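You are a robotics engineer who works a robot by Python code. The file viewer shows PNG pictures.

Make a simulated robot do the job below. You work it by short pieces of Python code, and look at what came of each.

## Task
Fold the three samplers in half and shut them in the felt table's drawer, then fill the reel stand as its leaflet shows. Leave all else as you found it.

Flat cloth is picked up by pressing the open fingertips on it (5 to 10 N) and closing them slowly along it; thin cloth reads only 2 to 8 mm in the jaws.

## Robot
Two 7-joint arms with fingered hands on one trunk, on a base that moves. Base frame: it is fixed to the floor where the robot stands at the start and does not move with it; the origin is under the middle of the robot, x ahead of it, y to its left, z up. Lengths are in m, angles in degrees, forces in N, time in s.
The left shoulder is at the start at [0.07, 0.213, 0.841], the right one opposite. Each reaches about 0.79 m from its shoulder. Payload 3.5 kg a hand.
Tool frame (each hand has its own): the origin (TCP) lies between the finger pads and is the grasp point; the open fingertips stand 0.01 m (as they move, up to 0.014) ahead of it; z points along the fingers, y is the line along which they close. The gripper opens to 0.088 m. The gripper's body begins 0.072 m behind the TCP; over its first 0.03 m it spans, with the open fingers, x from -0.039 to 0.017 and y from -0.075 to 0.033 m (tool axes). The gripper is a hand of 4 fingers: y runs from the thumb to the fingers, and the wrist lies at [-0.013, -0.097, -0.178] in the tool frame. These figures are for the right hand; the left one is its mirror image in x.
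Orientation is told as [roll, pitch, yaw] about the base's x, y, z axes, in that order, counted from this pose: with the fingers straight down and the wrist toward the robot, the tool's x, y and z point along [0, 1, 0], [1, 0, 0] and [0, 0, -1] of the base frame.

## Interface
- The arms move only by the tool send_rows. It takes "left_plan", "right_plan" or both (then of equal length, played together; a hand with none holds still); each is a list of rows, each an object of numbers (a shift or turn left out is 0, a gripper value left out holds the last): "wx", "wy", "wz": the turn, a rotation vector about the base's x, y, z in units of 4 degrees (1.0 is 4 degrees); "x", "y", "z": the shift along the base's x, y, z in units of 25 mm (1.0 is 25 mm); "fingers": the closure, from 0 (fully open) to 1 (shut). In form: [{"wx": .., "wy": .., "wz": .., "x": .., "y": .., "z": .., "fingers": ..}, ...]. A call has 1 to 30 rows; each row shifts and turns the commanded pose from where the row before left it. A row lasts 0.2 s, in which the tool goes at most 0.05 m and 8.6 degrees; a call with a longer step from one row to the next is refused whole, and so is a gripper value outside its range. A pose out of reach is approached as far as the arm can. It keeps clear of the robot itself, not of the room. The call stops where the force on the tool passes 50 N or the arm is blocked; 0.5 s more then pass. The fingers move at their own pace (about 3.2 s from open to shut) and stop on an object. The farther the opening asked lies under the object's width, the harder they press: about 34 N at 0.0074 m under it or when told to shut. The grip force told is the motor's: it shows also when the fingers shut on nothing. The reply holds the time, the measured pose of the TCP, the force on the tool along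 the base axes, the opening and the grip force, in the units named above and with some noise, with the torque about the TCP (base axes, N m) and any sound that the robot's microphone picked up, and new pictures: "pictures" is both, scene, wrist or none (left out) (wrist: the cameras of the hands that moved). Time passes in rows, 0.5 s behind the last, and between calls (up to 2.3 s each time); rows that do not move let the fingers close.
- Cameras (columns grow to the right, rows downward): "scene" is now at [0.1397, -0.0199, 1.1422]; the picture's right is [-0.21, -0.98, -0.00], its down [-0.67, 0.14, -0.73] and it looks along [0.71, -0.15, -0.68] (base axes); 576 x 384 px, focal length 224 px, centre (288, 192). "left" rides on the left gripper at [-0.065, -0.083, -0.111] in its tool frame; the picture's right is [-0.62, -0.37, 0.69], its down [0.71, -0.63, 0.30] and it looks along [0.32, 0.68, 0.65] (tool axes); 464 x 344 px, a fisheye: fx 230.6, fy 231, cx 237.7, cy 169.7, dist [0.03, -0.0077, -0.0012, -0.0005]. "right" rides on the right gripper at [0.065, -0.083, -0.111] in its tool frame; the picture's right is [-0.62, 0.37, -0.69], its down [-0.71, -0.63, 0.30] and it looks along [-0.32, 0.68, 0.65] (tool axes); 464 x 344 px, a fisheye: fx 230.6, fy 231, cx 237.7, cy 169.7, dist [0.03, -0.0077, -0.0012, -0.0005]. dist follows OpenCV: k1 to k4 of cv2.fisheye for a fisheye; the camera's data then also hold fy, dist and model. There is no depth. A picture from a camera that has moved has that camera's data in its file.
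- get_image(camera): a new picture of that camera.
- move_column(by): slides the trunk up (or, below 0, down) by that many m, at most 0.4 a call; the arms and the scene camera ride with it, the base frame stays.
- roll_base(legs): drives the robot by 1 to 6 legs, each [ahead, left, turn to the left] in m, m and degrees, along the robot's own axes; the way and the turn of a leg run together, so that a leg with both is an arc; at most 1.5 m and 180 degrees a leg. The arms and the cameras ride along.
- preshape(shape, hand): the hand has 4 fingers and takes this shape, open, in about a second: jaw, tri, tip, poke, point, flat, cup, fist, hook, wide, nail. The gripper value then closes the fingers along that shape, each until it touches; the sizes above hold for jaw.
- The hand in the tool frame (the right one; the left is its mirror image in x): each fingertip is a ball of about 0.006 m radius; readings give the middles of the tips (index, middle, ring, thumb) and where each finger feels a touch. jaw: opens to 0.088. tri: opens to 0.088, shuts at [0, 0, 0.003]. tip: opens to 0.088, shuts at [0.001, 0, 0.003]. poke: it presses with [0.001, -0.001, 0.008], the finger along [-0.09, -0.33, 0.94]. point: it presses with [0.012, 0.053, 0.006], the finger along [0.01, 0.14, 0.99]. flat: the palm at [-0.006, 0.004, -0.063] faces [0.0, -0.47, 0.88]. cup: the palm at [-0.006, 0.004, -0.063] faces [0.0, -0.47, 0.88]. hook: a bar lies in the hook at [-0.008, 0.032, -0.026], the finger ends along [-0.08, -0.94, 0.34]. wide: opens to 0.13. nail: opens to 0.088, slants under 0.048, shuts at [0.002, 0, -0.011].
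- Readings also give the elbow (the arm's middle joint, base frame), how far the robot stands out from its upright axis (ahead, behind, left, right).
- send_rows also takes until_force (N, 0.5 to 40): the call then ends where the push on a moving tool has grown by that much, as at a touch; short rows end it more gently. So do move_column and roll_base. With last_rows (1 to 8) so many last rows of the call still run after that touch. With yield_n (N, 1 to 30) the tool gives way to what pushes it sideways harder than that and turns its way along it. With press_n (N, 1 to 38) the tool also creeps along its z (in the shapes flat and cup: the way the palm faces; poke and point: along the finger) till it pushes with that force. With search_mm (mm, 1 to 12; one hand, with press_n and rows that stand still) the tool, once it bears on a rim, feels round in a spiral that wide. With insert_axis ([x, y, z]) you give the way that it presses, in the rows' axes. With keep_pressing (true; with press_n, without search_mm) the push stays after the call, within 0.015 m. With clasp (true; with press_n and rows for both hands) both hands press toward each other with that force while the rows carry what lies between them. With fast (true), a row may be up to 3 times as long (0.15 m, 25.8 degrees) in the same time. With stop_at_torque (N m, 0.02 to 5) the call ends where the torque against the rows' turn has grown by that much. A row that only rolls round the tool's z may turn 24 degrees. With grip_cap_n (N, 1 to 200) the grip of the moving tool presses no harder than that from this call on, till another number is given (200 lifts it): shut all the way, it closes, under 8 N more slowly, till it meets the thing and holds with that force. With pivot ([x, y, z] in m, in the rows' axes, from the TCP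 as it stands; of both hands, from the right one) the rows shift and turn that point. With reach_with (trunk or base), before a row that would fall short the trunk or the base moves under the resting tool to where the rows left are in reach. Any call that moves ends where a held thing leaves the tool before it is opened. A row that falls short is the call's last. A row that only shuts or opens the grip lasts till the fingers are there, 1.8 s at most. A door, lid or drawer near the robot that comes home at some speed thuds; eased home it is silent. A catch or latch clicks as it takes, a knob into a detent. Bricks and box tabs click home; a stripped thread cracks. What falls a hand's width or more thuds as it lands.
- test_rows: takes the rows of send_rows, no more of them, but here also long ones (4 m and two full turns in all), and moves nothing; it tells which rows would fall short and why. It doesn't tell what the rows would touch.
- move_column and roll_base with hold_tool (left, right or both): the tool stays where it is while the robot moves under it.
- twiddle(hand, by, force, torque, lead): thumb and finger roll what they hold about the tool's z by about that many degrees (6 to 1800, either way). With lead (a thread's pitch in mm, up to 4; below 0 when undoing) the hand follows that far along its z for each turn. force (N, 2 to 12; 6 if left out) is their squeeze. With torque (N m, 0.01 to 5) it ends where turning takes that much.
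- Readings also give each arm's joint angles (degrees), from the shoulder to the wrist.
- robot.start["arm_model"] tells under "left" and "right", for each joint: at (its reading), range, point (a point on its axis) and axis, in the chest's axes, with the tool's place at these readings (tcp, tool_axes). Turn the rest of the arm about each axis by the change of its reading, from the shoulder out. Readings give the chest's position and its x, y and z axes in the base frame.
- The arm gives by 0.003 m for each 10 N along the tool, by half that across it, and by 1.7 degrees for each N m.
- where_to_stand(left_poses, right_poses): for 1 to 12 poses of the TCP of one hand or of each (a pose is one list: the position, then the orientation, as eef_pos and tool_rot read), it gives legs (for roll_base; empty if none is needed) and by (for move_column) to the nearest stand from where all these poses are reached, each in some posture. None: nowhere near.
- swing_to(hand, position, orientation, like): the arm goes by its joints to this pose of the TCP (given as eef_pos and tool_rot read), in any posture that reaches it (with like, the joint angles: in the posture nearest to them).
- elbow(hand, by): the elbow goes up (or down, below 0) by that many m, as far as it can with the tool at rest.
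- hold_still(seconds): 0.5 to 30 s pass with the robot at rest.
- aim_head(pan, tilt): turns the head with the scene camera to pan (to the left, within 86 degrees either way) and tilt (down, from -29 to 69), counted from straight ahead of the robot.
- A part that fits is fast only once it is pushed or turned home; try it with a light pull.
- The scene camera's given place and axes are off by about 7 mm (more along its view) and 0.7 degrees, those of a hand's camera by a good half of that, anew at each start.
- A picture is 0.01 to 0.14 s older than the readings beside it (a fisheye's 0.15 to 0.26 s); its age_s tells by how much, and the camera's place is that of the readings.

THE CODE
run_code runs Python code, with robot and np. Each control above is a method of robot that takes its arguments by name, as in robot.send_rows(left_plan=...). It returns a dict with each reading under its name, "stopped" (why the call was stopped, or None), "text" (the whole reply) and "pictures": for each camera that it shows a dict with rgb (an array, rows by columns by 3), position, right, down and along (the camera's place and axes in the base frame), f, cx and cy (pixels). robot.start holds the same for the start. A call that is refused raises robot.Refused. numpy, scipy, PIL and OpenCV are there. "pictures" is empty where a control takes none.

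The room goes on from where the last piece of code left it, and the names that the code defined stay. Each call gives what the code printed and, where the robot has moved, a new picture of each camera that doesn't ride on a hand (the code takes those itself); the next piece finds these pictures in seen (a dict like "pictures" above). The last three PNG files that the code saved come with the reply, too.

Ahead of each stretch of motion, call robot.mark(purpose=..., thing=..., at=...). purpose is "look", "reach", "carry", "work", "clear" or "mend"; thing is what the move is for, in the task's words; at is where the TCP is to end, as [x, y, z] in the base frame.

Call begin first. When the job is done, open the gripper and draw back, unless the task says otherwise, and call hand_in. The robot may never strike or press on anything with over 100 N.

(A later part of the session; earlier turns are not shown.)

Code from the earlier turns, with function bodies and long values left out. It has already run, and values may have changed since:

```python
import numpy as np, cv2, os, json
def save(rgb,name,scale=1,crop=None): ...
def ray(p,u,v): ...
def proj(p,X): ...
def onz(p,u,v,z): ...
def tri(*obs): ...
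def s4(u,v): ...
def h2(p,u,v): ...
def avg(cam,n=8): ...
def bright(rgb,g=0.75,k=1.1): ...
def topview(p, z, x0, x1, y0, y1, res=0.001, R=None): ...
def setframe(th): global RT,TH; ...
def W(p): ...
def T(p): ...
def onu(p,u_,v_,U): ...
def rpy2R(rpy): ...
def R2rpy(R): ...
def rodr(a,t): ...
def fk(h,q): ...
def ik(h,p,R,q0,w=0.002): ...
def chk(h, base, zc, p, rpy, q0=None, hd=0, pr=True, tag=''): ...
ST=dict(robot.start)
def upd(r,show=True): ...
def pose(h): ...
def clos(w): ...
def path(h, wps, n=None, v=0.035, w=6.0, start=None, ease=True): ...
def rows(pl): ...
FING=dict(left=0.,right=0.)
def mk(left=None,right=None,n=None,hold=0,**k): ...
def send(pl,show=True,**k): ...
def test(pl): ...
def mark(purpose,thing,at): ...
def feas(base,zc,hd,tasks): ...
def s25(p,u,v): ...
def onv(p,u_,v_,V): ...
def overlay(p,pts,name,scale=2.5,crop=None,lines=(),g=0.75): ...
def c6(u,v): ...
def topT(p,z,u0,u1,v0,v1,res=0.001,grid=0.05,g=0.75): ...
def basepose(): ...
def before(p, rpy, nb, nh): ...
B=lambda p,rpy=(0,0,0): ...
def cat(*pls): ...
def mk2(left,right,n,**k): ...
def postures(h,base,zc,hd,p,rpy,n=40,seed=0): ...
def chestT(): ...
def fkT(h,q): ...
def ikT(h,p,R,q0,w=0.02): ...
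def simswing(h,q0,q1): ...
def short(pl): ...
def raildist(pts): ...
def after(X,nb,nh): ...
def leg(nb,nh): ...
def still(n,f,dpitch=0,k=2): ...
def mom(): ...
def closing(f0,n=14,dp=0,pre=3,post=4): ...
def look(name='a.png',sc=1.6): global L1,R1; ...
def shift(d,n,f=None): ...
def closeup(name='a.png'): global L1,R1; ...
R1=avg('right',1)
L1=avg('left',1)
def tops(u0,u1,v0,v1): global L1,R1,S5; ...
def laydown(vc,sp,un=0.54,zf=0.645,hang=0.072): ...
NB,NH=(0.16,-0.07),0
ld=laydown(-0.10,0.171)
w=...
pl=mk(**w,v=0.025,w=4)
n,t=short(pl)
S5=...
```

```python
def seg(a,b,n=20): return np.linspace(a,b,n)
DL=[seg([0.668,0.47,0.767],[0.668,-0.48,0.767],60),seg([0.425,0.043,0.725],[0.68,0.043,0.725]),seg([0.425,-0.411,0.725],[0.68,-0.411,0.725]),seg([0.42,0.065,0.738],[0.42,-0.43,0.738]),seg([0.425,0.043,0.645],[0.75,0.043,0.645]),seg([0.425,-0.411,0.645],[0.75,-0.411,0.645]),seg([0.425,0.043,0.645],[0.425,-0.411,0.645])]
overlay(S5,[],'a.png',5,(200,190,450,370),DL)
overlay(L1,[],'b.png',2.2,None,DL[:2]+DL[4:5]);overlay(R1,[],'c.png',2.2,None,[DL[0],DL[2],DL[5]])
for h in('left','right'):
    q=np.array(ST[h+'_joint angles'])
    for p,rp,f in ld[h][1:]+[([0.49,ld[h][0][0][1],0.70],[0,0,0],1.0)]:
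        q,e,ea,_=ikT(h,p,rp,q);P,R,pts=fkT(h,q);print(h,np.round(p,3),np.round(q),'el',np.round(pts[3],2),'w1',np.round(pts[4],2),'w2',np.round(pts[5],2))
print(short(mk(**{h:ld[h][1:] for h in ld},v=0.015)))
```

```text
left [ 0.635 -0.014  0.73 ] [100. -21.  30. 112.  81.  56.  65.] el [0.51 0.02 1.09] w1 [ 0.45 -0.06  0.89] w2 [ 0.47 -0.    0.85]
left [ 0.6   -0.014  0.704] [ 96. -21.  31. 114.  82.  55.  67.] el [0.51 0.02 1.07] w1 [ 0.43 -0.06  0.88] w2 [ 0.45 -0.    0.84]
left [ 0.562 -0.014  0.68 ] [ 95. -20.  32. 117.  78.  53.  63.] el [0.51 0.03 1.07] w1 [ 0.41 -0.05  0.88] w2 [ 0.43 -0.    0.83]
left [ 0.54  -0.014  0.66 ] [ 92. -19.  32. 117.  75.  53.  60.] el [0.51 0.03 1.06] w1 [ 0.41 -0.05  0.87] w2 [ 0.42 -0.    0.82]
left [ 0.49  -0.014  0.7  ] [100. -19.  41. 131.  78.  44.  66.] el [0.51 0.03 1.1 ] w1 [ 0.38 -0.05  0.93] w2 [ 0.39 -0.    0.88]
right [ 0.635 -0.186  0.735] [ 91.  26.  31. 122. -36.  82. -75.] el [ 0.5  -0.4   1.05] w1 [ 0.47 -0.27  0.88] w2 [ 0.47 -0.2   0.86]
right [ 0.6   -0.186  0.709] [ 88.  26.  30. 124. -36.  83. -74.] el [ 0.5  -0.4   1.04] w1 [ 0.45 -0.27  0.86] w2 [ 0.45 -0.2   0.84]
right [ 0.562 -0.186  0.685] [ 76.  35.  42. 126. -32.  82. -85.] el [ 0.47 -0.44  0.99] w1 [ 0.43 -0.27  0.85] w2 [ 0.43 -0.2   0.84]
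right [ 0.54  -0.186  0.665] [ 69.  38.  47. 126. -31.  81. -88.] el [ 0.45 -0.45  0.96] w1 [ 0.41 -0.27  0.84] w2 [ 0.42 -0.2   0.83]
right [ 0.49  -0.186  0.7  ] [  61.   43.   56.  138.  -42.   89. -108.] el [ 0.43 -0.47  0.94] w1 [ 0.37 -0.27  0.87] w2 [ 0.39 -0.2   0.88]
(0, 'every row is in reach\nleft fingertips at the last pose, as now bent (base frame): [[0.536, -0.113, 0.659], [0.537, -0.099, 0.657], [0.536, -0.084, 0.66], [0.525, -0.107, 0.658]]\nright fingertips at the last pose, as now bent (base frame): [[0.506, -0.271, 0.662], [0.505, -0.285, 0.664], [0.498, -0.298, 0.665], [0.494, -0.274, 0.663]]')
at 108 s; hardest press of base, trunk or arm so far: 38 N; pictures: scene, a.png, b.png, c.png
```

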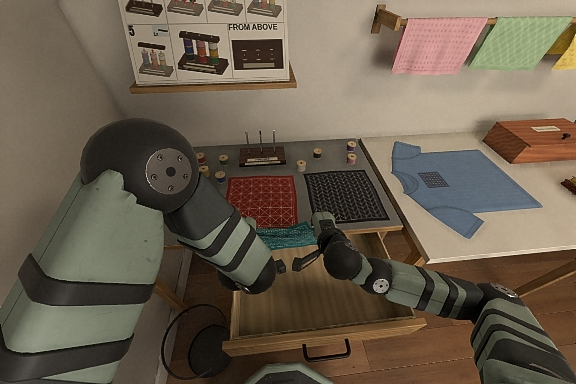

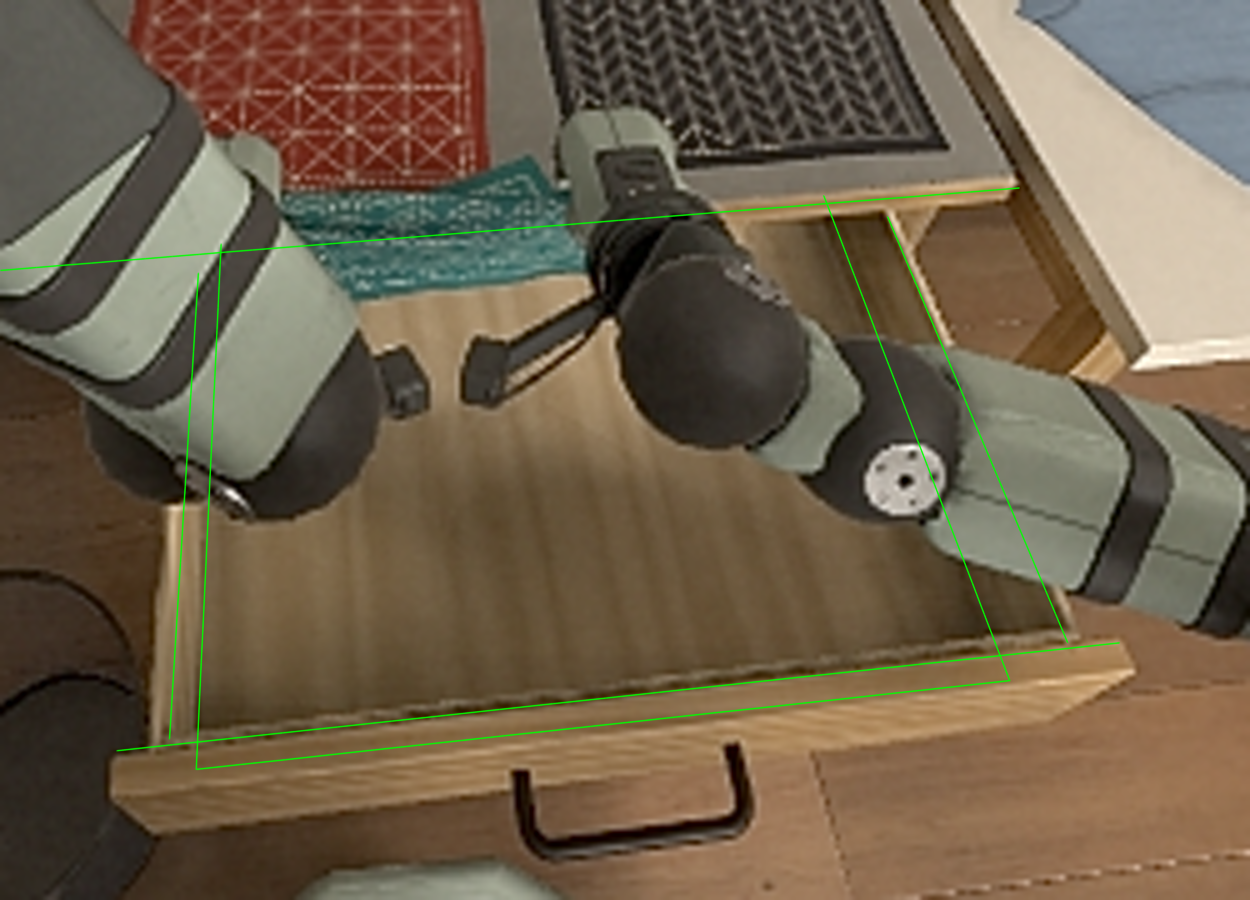

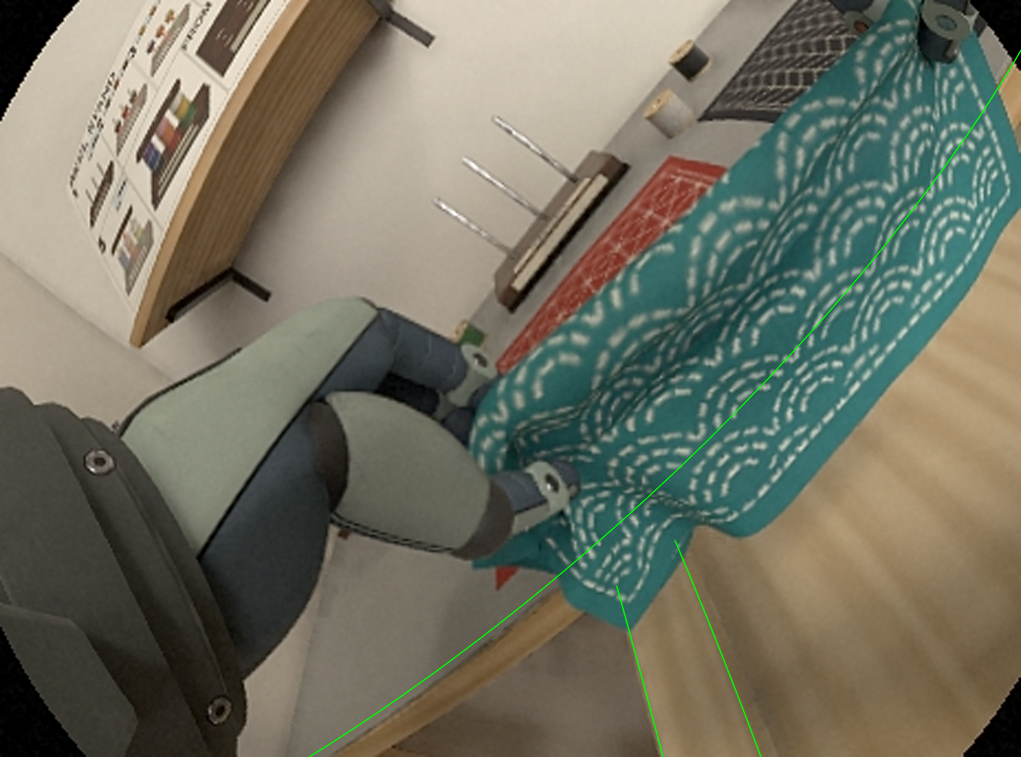

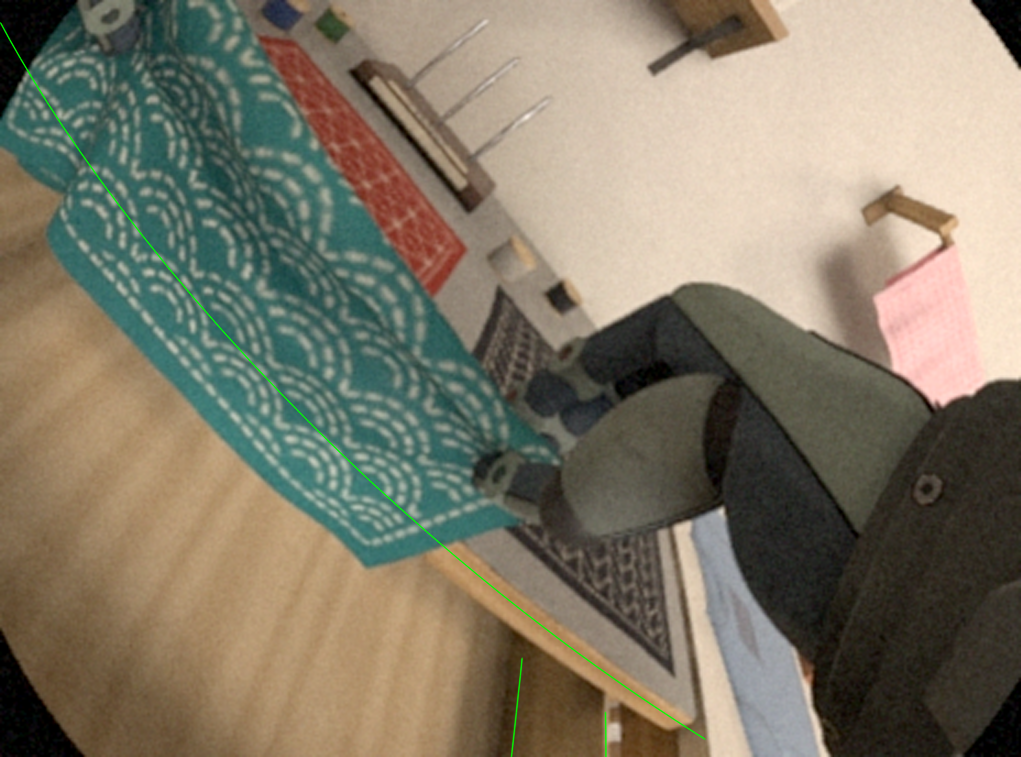

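```python
ld=laydown(-0.103,0.171,un=0.545,zf=0.641)
mark('carry','teal sampler',ld['left'][-1][0])
r=send(mk(**{h:ld[h][1:] for h in ld},v=0.014),until_force=5)
closeup('a.png');save(np.hstack([bright(L1['rgb']),bright(R1['rgb'])]),'b.png',1.6)
S5=avg('scene',1);save(bright(S5['rgb']),'c.png',5,(200,190,450,370))
```

```text
stopped: None | t 117.3 | base [0.1471, -0.0964, -10.2] chest z 1.0697 out [0.42, 0.26, 0.28, 0.46]
  left [ 0.5449 -0.0171  0.6555] rpy [ 0.2 -8.1  0. ] F [-0.2 -0.1  0.4] w 0.0048 g 7.4 q [ 91 -18  34 115  75  53  58] el [0.51 0.04 1.05]
  right [ 0.5442 -0.1874  0.6612] rpy [ 0.1 -8.2 -0.2] F [ 0.1  0.6 -0.1] w 0.0065 g 7.5 q [ 70  39  52 126 -10  80 -71] el [ 0.45 -0.45  0.97]
   left joints allow a turn about the tool's z of: [10.0, -50.0] | right joints allow a turn about the tool's z of: [50.0, -180.0] | hardest press of base, trunk or arm so far: 38 N | stops so far: 1
at 117 s; hardest press of base, trunk or arm so far: 38 N; pictures: scene, a.png, b.png, c.png
```

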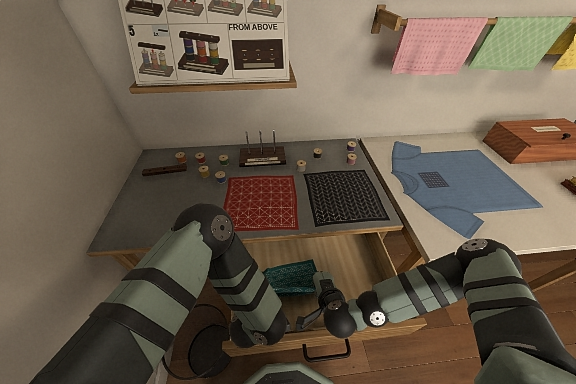

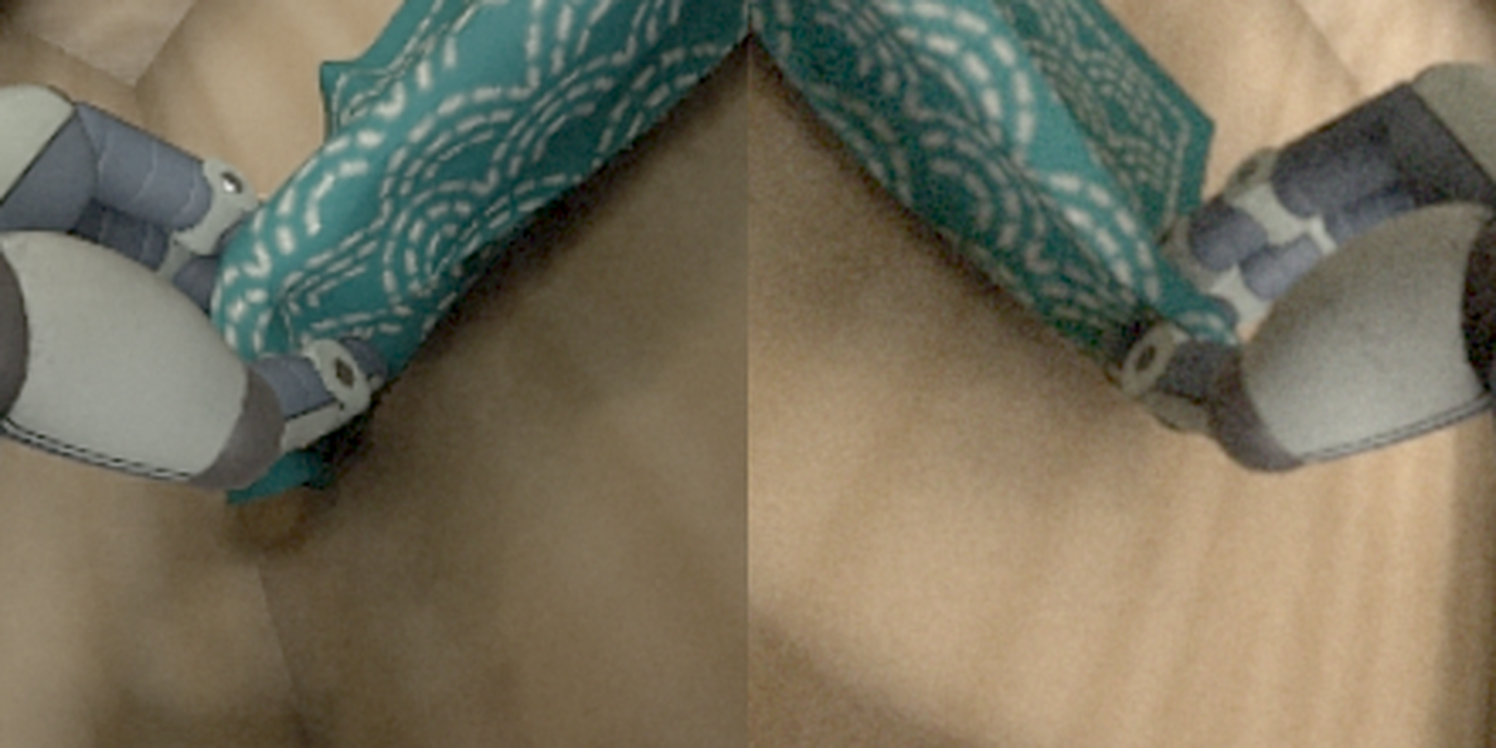

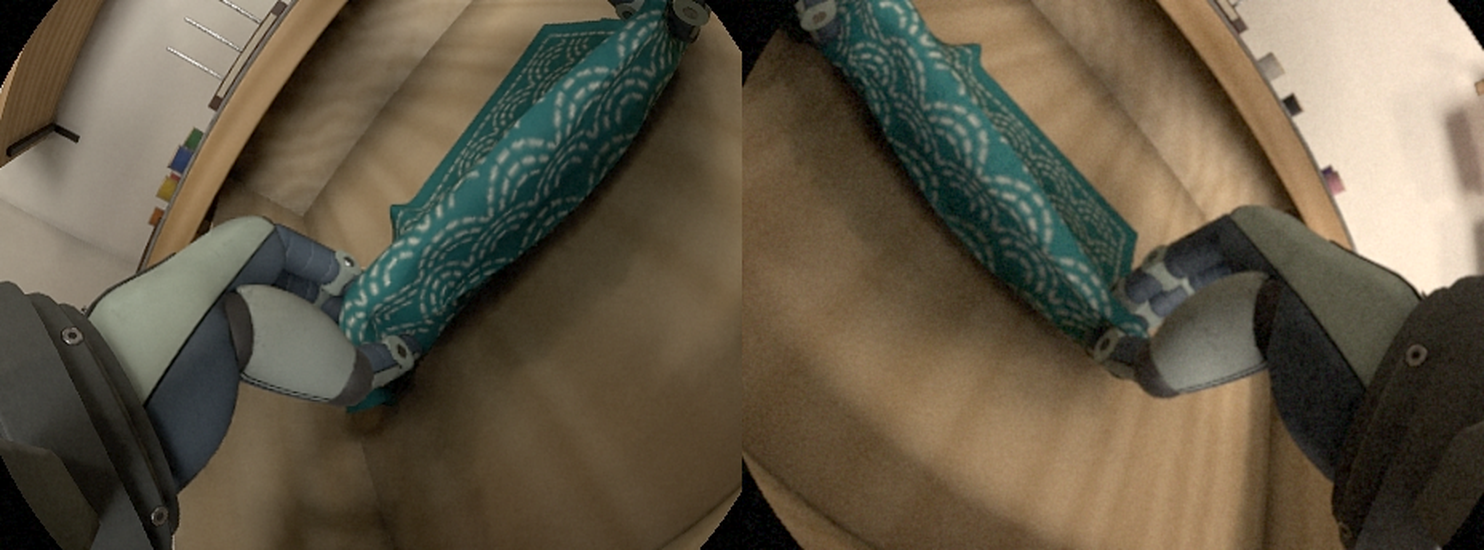

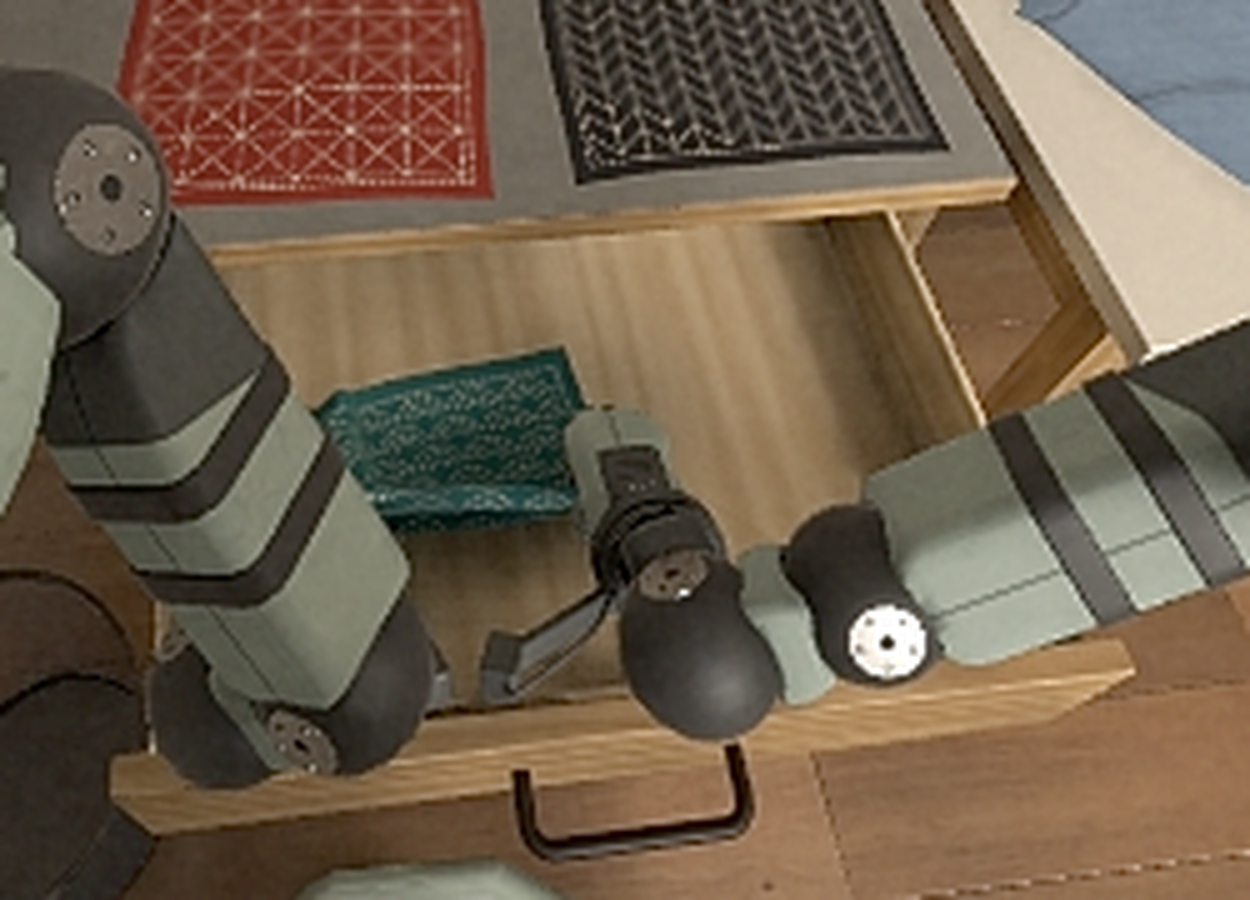

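```python
def release(vL,vR,un,z0,f=0.35):
    pl={}
    for h,v,dz in(('left',vL,-0.004),('right',vR,0)):
        p=path(h,[([un-0.018,v,z0+0.005+dz],[0,-3,0],None),([un-0.04,v,z0+0.016+dz],[0,0,0],None),([un-0.058,v,z0+0.045+dz],[0,0,0],None),([un-0.045,v,z0+0.10+dz],[0,0,0],None)],n=16,v=0.012)
        rw=rows(p)
        for x in rw: x['fingers']=f
        pl[h+'_plan']=rw
    return pl
pl=release(-0.017,-0.188,0.545,0.661)
for k in pl: pl[k]=[dict(x,fingers=0.35) for x in shift([-0.003,0,0.001],2)]+pl[k]
n,t=short(pl);print(n,t)
if n==0:
    mark('clear','teal sampler',[0.50,-0.017,0.757])
    r=send(pl)
    L1=avg('left',1);R1=avg('right',1);S5=avg('scene',1)
    save(np.hstack([topT(L1,0.64,0.42,0.72,-0.28,0.08,0.0005),topT(R1,0.645,0.42,0.72,-0.28,0.08,0.0005)]),'a.png')
    save(np.hstack([bright(L1['rgb']),bright(R1['rgb'])]),'b.png',1.6)
    save(bright(S5['rgb']),'c.png',5,(200,190,450,370))
```

```text
3 right hand would fall short: row 15, 16, 18 (row 15: joint 4 at its end (1 is at the shoulder); short by 0.008 m and 0.0 degrees; the last pose is in reach with the trunk moved by 0.05 m; with reach_with the robot looks for a place from which the rows are in reach)
left fingertips at the last pose, as now bent (base frame): [[0.493, -0.108, 0.756], [0.493, -0.094, 0.754], [0.493, -0.08, 0.758], [0.482, -0.102, 0.757]]
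right fingertips at the last pose, as now bent (base frame): [[0.463, -0.267, 0.758], [0.463, -0.281, 0.759], [0.456, -0.294, 0.761], [0.452, -0.27, 0.76]]
at 117 s; hardest press of base, trunk or arm so far: 38 N; pictures: scene
```

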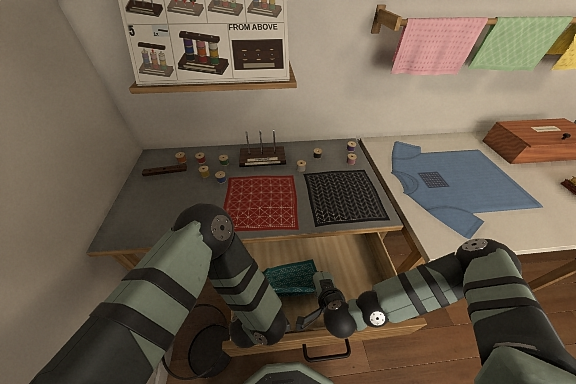

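```python
def release(vL,vR,un,z0,f=0.35,end=None):
    pl={}
    for h,v,dz in(('left',vL,-0.004),('right',vR,0)):
        p=path(h,[([un-0.018,v,z0+0.005+dz],[0,-3,0],None),([un-0.04,v,z0+0.016+dz],[0,0,0],None),([un-0.053,v,z0+0.04+dz],[0,1,0],None),([un-0.035,v,z0+0.075+dz],[0,2,0],None),([un+0.01,v,z0+0.11+dz],[0,2,0],None)],n=17,v=0.012)
        rw=rows(p)
        for x in rw: x['fingers']=f
        pl[h+'_plan']=[dict(x,fingers=f) for x in shift([-0.002,0,0.001],2)]+rw
    return pl
pl=release(-0.017,-0.188,0.545,0.661)
n,t=short(pl);print(n,t)
def dview(v0=-0.28,v1=0.08):
    global L1,R1,S5
    L1=avg('left',1);R1=avg('right',1);S5=avg('scene',1)
    save(np.hstack([topT(L1,0.64,0.42,0.72,v0,v1,0.0005),topT(R1,0.645,0.42,0.72,v0,v1,0.0005)]),'a.png')
    save(np.hstack([bright(L1['rgb']),bright(R1['rgb'])]),'b.png',1.6)
    save(bright(S5['rgb']),'c.png',4,(160,190,480,384))
if n==0:
    mark('clear','teal sampler',[0.553,-0.017,0.768])
    r=send(pl);dview()
```

```text
0 every row is in reach
left fingertips at the last pose, as now bent (base frame): [[0.548, -0.118, 0.766], [0.548, -0.103, 0.764], [0.548, -0.089, 0.768], [0.537, -0.112, 0.767]]
right fingertips at the last pose, as now bent (base frame): [[0.518, -0.277, 0.768], [0.518, -0.291, 0.769], [0.51, -0.304, 0.771], [0.506, -0.28, 0.77]]
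stopped: None | t 121.8 | base [0.1471, -0.0964, -10.2] chest z 1.0694 out [0.45, 0.26, 0.28, 0.44]
  left [ 0.5528 -0.0169  0.7686] rpy [-0.1  1.8  0.3] F [-0.3 -0.1 -0.1] w 0.056 g 0.0 q [116  -1  50 130  63  32  38] el [0.51 0.11 1.18]
  right [ 0.5531 -0.1884  0.7711] rpy [0.1 1.9 0.1] F [ 0.3  0.4 -0.4] w 0.0593 g 0.0 q [  24   36  121  137  -37  102 -152] el [ 0.35 -0.44  0.84]
   left joints allow a turn about the tool's z of: [200.0, -200.0] | right joints allow a turn about the tool's z of: [20.0, 0.0] | hardest press of base, trunk or arm so far: 38 N | stops so far: 1
at 122 s; hardest press of base, trunk or arm so far: 38 N; pictures: scene, a.png, b.png, c.png
```

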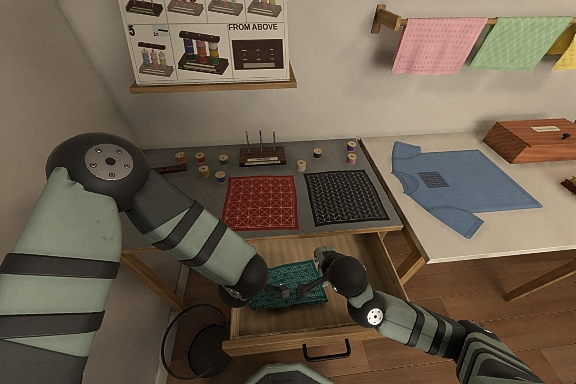

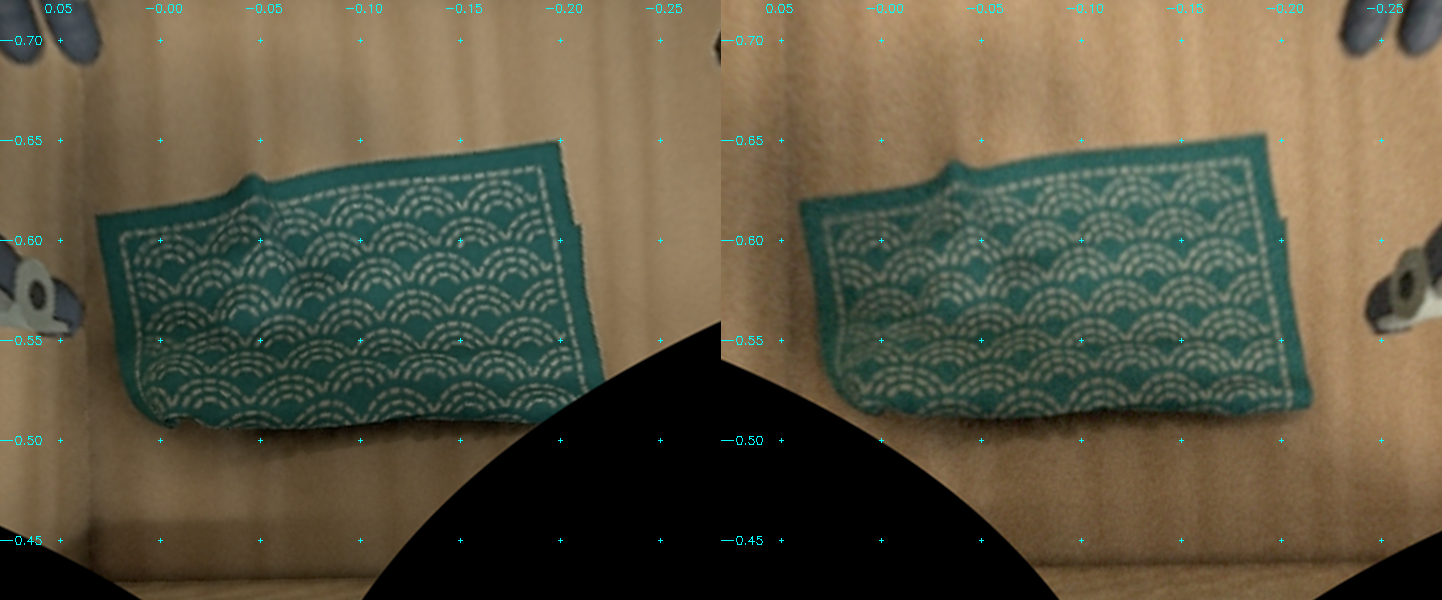

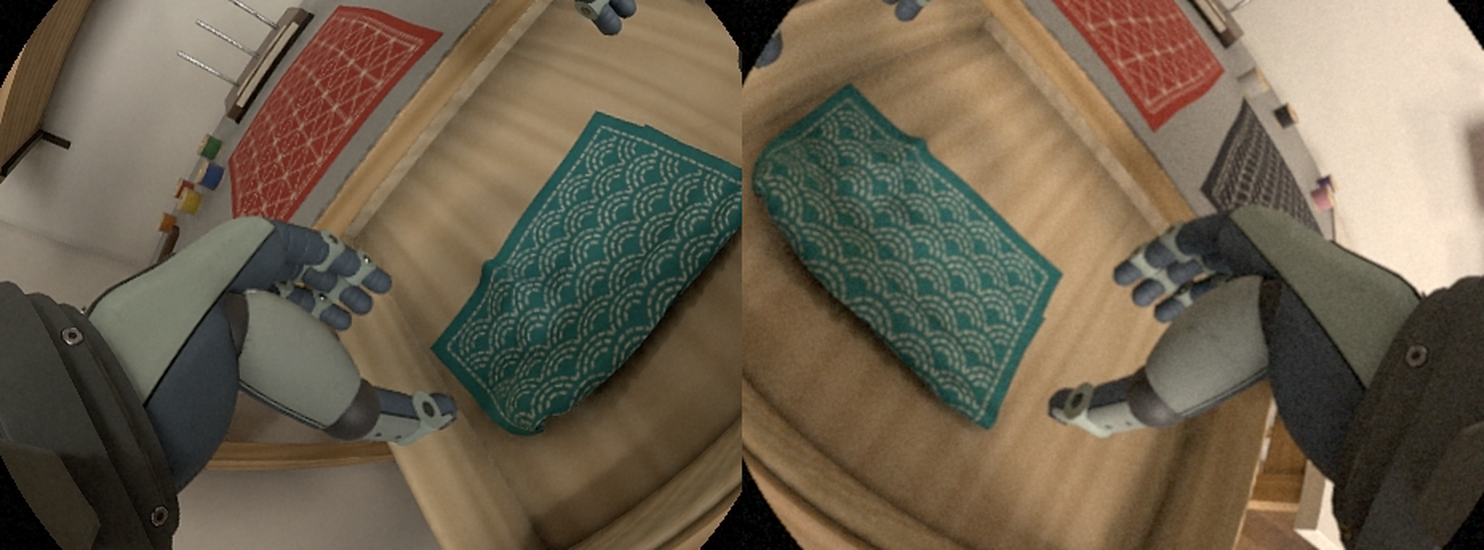

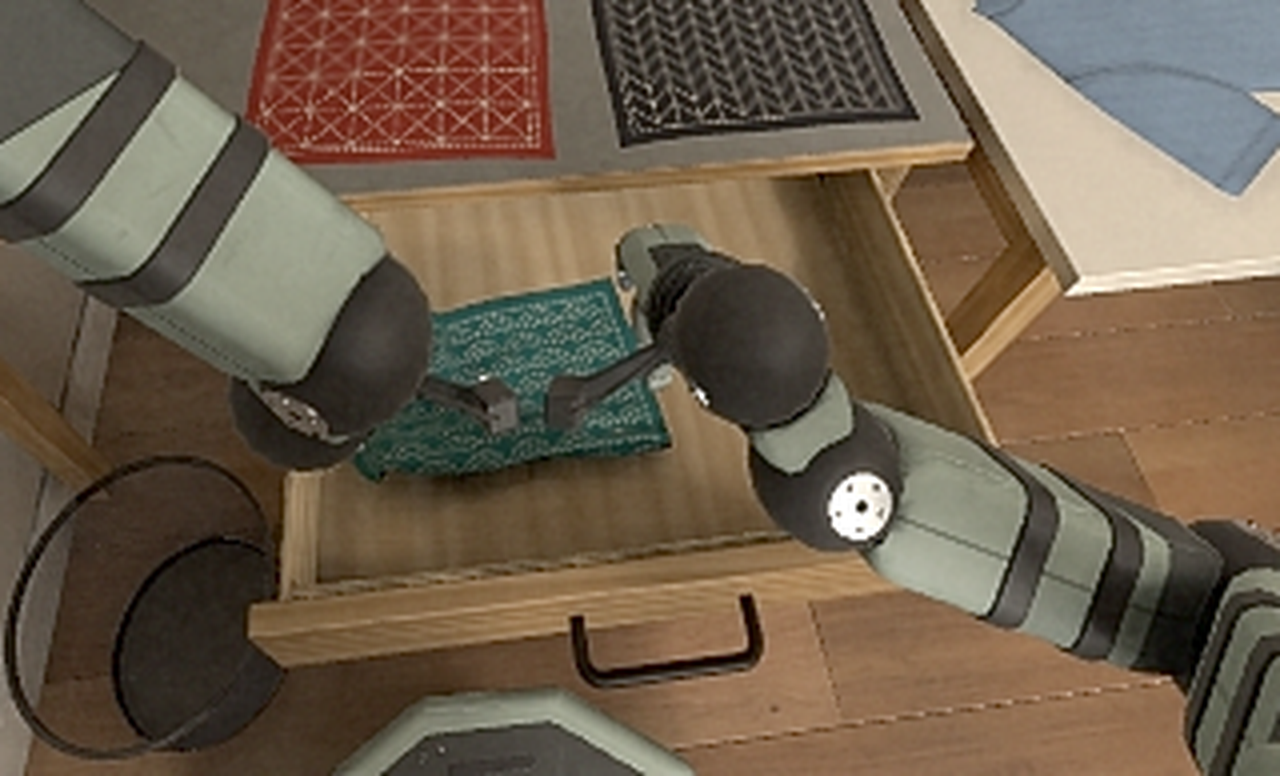

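```python
L1=avg('left',6);R1=avg('right',6)
from scipy.ndimage import gaussian_filter
def gray(p,z,box,res,off=(0,0)):
    u0,u1,v0,v1=box
    return topview(p,z,u0,u1,v0,v1,res,R=lambda P:W(P+[off[0],off[1],0])).mean(2)
def ncc(a,b,s):
    a=a-gaussian_filter(a,3);b=b-gaussian_filter(b,3)
    return gaussian_filter(a*b,s)/np.sqrt(gaussian_filter(a*a,s)*gaussian_filter(b*b,s)+1e-3)
def sweep(A,B_,box,zs,du=np.arange(-0.008,0.0081,0.001),res=0.001,s=4):
    best=None
    for d in du:
        C=np.array([ncc(gaussian_filter(gray(A,z,box,res),0.8),gray(B_,z,box,res,(d,0)),s) for z in zs])
        sc=np.mean(np.sort(C.max(0).ravel())[-12000:])
        if best is None or sc>best[0]: best=(sc,d,C)
    sc,d,C=best;k=np.clip(C.argmax(0),1,len(zs)-2);i,j=np.indices(k.shape)
    a,b,c=C[k-1,i,j],C[k,i,j],C[k+1,i,j];sub=np.clip((a-c)/(2*(a-2*b+c)-1e-9),-1,1)
    return zs[k]+sub*(zs[1]-zs[0]),C.max(0),d
box=(0.48,0.68,-0.24,0.06)
Z,Cm,d=sweep(L1,R1,box,np.arange(0.58,0.70,0.002))
print(d,np.percentile(Z[Cm>0.8],[5,25,50,75,95]))
lo,hi=np.percentile(Z[Cm>0.8],[2,98])
im=cv2.applyColorMap((np.clip((Z-lo)/(hi-lo),0,1)*255).astype(np.uint8),cv2.COLORMAP_JET)[...,::-1].copy();im[Cm<0.7]=0
print(lo,hi)
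save(np.hstack([im,topT(L1,(lo+hi)/2,*box,0.001,grid=0)]),'a.png',2.4)
save(bright(L1['rgb'],0.6),'b.png',5,(240,50,464,300));save(bright(R1['rgb'],0.6),'c.png',5,(0,40,224,290))
```

```text
0.006999999999999999 [0.6642 0.6697 0.6758 0.6896 0.6959]
0.657787493185401 0.6980000000000001
at 122 s; hardest press of base, trunk or arm so far: 38 N; pictures: a.png, b.png, c.png
```

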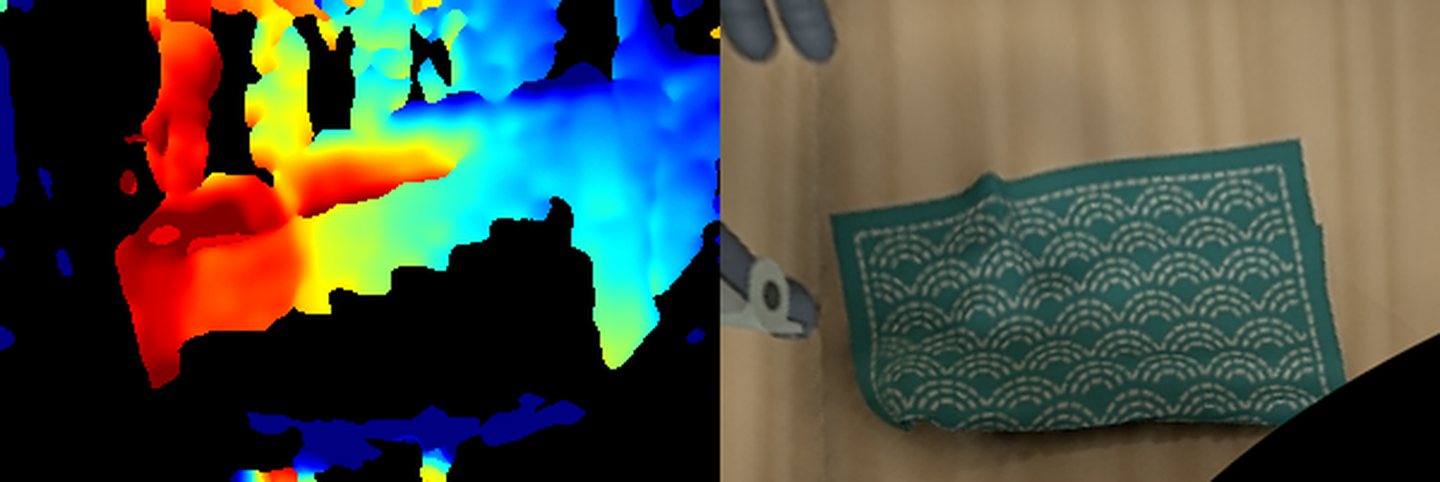

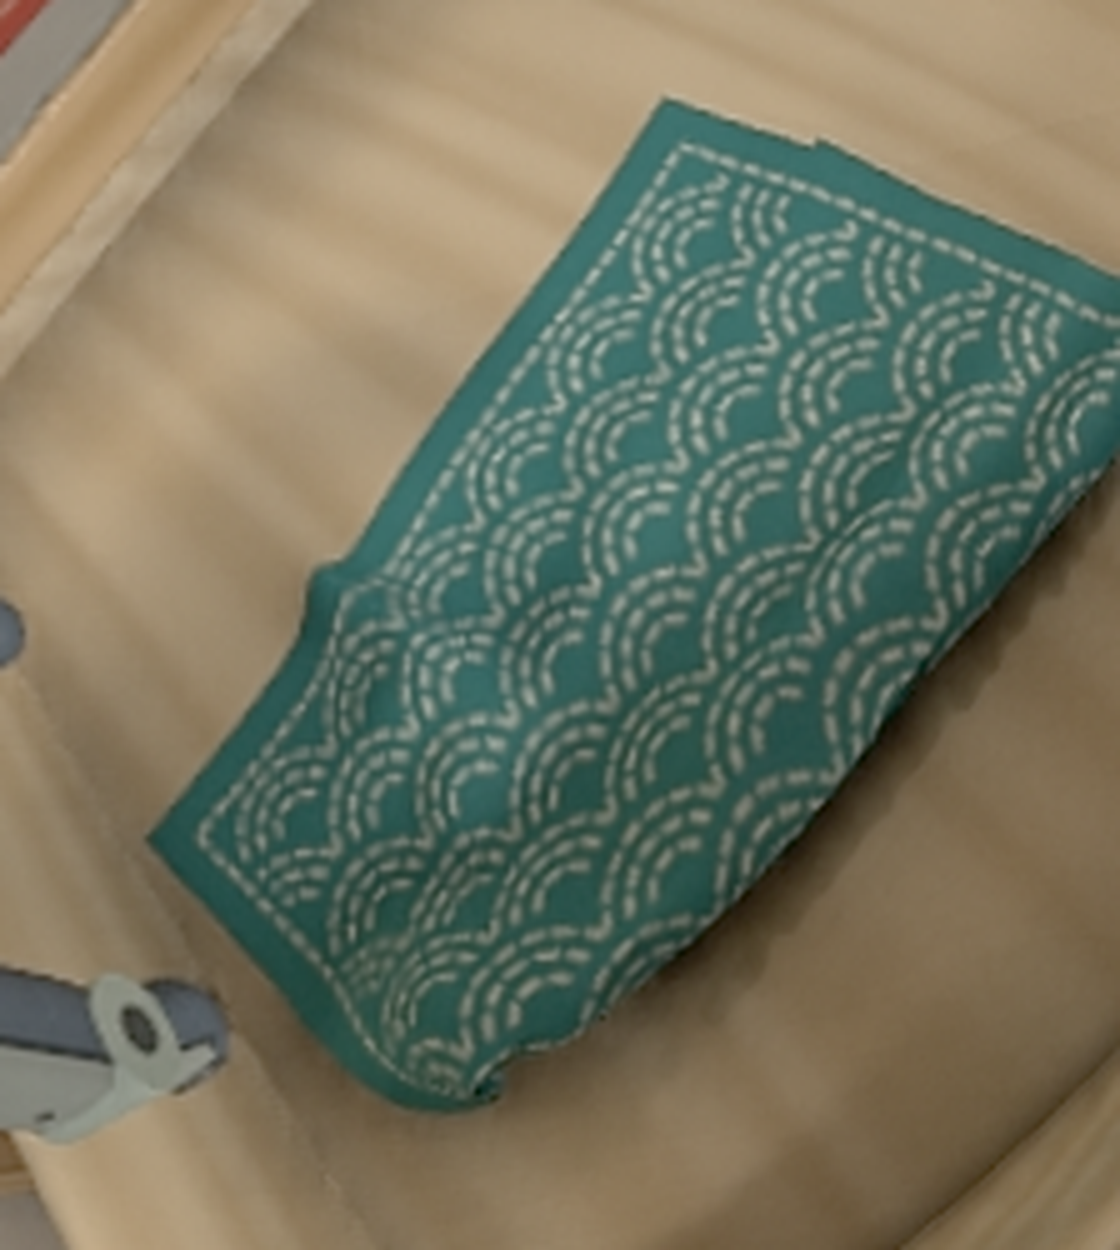

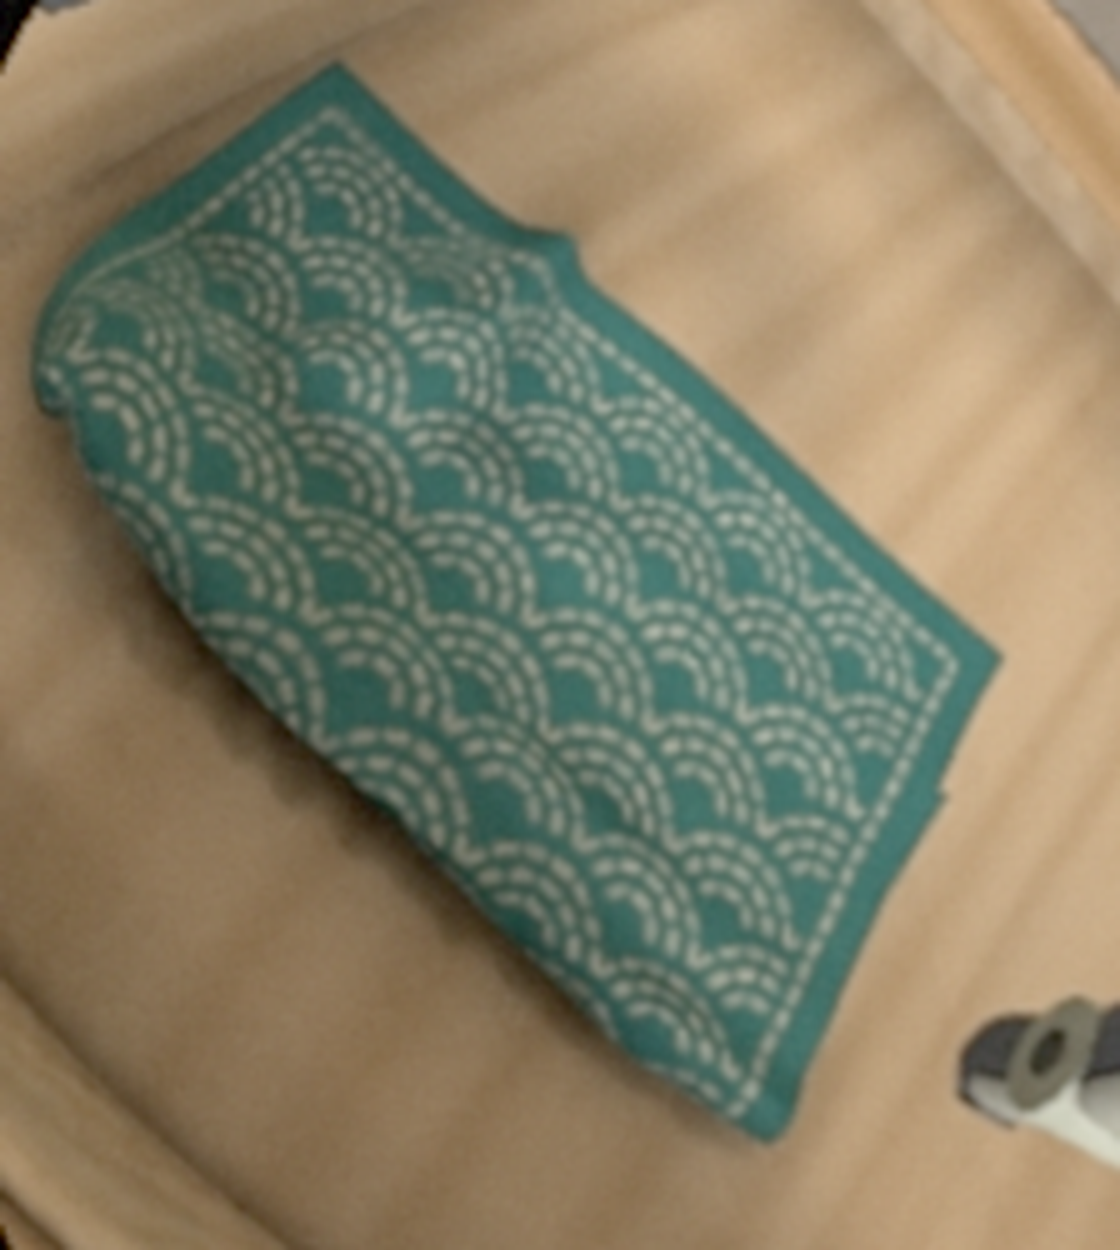

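```python
FING.update(left=0.35,right=0.35)
mark('mend','teal sampler',[0.555,-0.178,0.66])
pl=mk(left=[([0.588,-0.007,0.70],[0,-5,0],None),([0.595,-0.007,0.661],[0,-7,0],None)],right=[([0.585,-0.18,0.705],[0,-5,0],None),([0.592,-0.178,0.666],[0,-7,0],None)],v=0.02)
n,t=short(pl);print(n,t)
if n==0:
    r=send(pl)
    r=send(dict(left_plan=still(7,0.35),right_plan=still(7,0.35)),press_n=2)
    mom()
    L2=avg('left',1);R2=avg('right',1)
    save(np.hstack([bright(L2['rgb']),bright(R2['rgb'])]),'b.png',1.6)
```

```text
0 every row is in reach
left fingertips at the last pose, as now bent (base frame): [[0.618, -0.12, 0.661], [0.62, -0.105, 0.662], [0.623, -0.092, 0.665], [0.551, -0.103, 0.655]]
right fingertips at the last pose, as now bent (base frame): [[0.587, -0.278, 0.666], [0.585, -0.292, 0.666], [0.583, -0.306, 0.67], [0.518, -0.271, 0.659]]
stopped: None | t 124.1 | base [0.1471, -0.0964, -10.2] chest z 1.0686 out [0.49, 0.26, 0.27, 0.44]
  left [ 0.595  -0.0066  0.6607] rpy [-0.1 -6.5  0. ] F [ 0.  -0.1  0.2] w 0.056 g 0.0 q [ 96  -5  35 111  55  52  28] el [0.53 0.1  1.08]
  right [ 0.5917 -0.1779  0.6659] rpy [ 0.1 -6.7 -0.2] F [0.2 0.2 0. ] w 0.0593 g 0.0 q [  22   36  109  118  -38   73 -142] el [ 0.33 -0.44  0.84]
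   left joints allow a turn about the tool's z of: [10.0, -220.0] | right joints allow a turn about the tool's z of: [0.0, 0.0] | hardest press of base, trunk or arm so far: 38 N | stops so far: 1
stopped: None | t 126.0 | base [0.1471, -0.0964, -10.2] chest z 1.0686 out [0.49, 0.26, 0.27, 0.44]
  left [ 0.595  -0.0066  0.6568] rpy [-0.1 -6.5  0. ] F [-0.1 -0.   0.2] w 0.056 g 0.1 q [ 96  -5  35 111  54  52  28] el [0.53 0.1  1.07]
  right [ 0.5924 -0.1787  0.6599] rpy [ 0.1 -6.7 -0.2] F [0.4 0.3 0. ] w 0.0593 g 0.1 q [  20   36  110  116  -37   72 -142] el [ 0.33 -0.44  0.83]
   left_mean force: [0.01, -0.05, 0.14] | right_mean force: [0.47, 0.17, -0.17] | left joints allow a turn about the tool's z of: [190.0, -220.0] | right joints allow a turn about the tool's z of: [0.0, 0.0] | hardest press of base, trunk or arm so far: 38 N | stops so far: 1
left M [0. 0. 0.] contact u 0.002 v 0.000
right M [-0.0364  0.0343  0.    ] contact u -0.075 v -0.073
at 126 s; hardest press of base, trunk or arm so far: 38 N; pictures: scene, b.png
```

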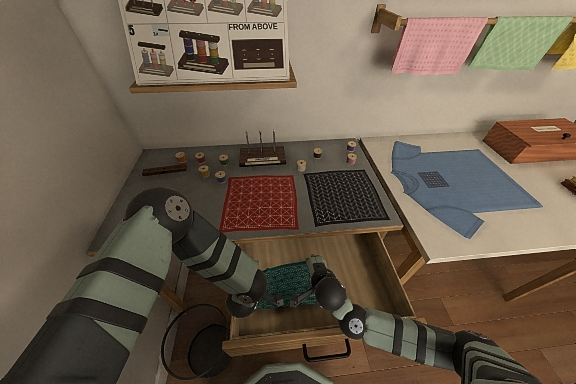

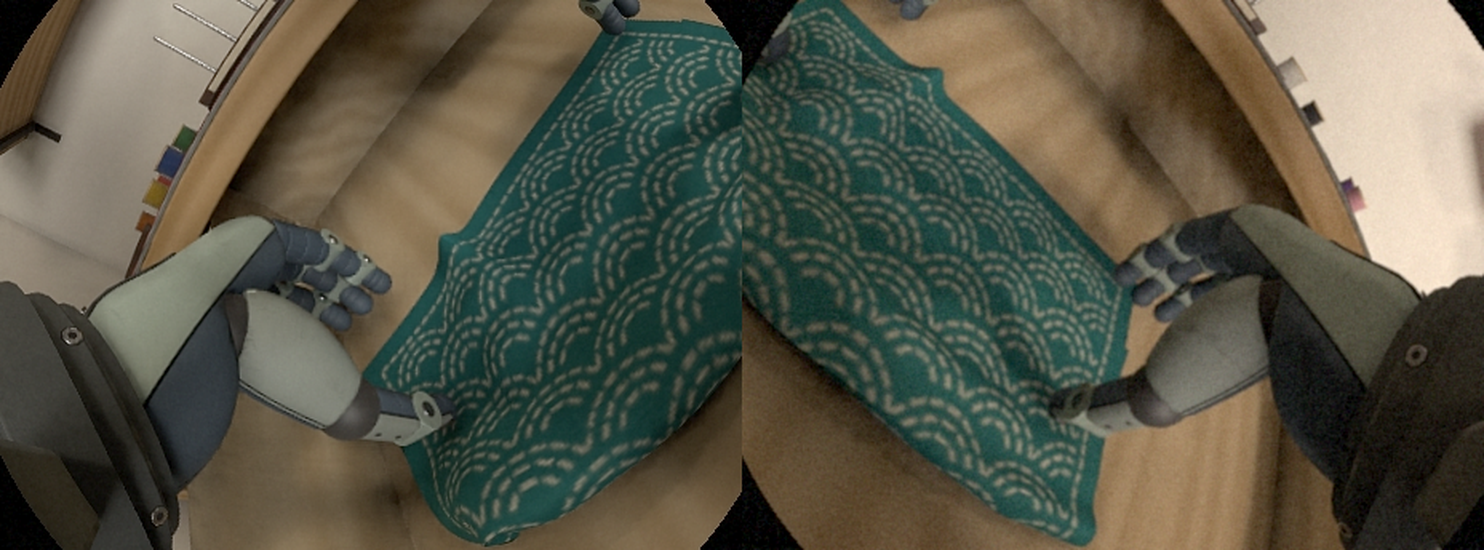

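```python
r=send(dict(left_plan=still(9,0.35),right_plan=still(9,0.35)),press_n=3);mom()
if ST['right_ft_force'][2]>1:
    r=send(dict(left_plan=shift([-0.018,0,0],6,0.35),right_plan=shift([-0.034,0,0],6,0.35)),press_n=1.5)
L1=avg('left',1);R1=avg('right',1)
save(np.hstack([topT(L1,0.636,0.42,0.72,-0.28,0.08,0.0005),topT(R1,0.641,0.42,0.72,-0.28,0.08,0.0005)]),'a.png')
save(np.hstack([bright(L1['rgb']),bright(R1['rgb'])]),'b.png',1.6)
```

```text
stopped: None | t 128.3 | base [0.1471, -0.0964, -10.2] chest z 1.0687 out [0.49, 0.26, 0.27, 0.44]
  left [ 0.5964 -0.0073  0.6511] rpy [-0.1 -6.4  0. ] F [ 0.5 -0.   5.3] w 0.0602 g 0.0 q [ 95  -5  34 109  52  52  27] el [0.53 0.1  1.07]
  right [ 0.5931 -0.1781  0.655 ] rpy [ 0.1 -6.6 -0.2] F [-0.1 -0.   3.7] w 0.0584 g 0.0 q [  20   36  111  116  -35   71 -141] el [ 0.33 -0.43  0.83]
   left_mean force: [-0.07, -0.07, 1.48] | right_mean force: [0.05, 0.09, 2.01] | left joints allow a turn about the tool's z of: [180.0, -220.0] | right joints allow a turn about the tool's z of: [0.0, 0.0] | hardest press of base, trunk or arm so far: 38 N | stops so far: 1
left M [-0.0111  0.1808  0.    ] contact u -0.035 v -0.002
right M [-0.0291  0.1675  0.    ] contact u -0.045 v -0.008
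stopped: None | t 130.0 | base [0.1471, -0.0964, -10.2] chest z 1.0687 out [0.47, 0.26, 0.27, 0.44]
  left [ 0.5778 -0.0072  0.6507] rpy [-0.1 -6.4  0. ] F [ 0.6 -0.1  2.3] w 0.0571 g 0.0 q [ 93  -6  36 112  59  54  33] el [0.53 0.09 1.06]
  right [ 0.5602 -0.178   0.6545] rpy [ 0.1 -6.6 -0.1] F [1.8 0.7 4.7] w 0.0578 g 0.1 q [  31   38   88  119  -59   74 -146] el [ 0.36 -0.44  0.85]
   left joints allow a turn about the tool's z of: [10.0, -220.0] | right joints allow a turn about the tool's z of: [0.0, 0.0] | hardest press of base, trunk or arm so far: 38 N | stops so far: 1
at 130 s; hardest press of base, trunk or arm so far: 38 N; pictures: scene, a.png, b.png
```

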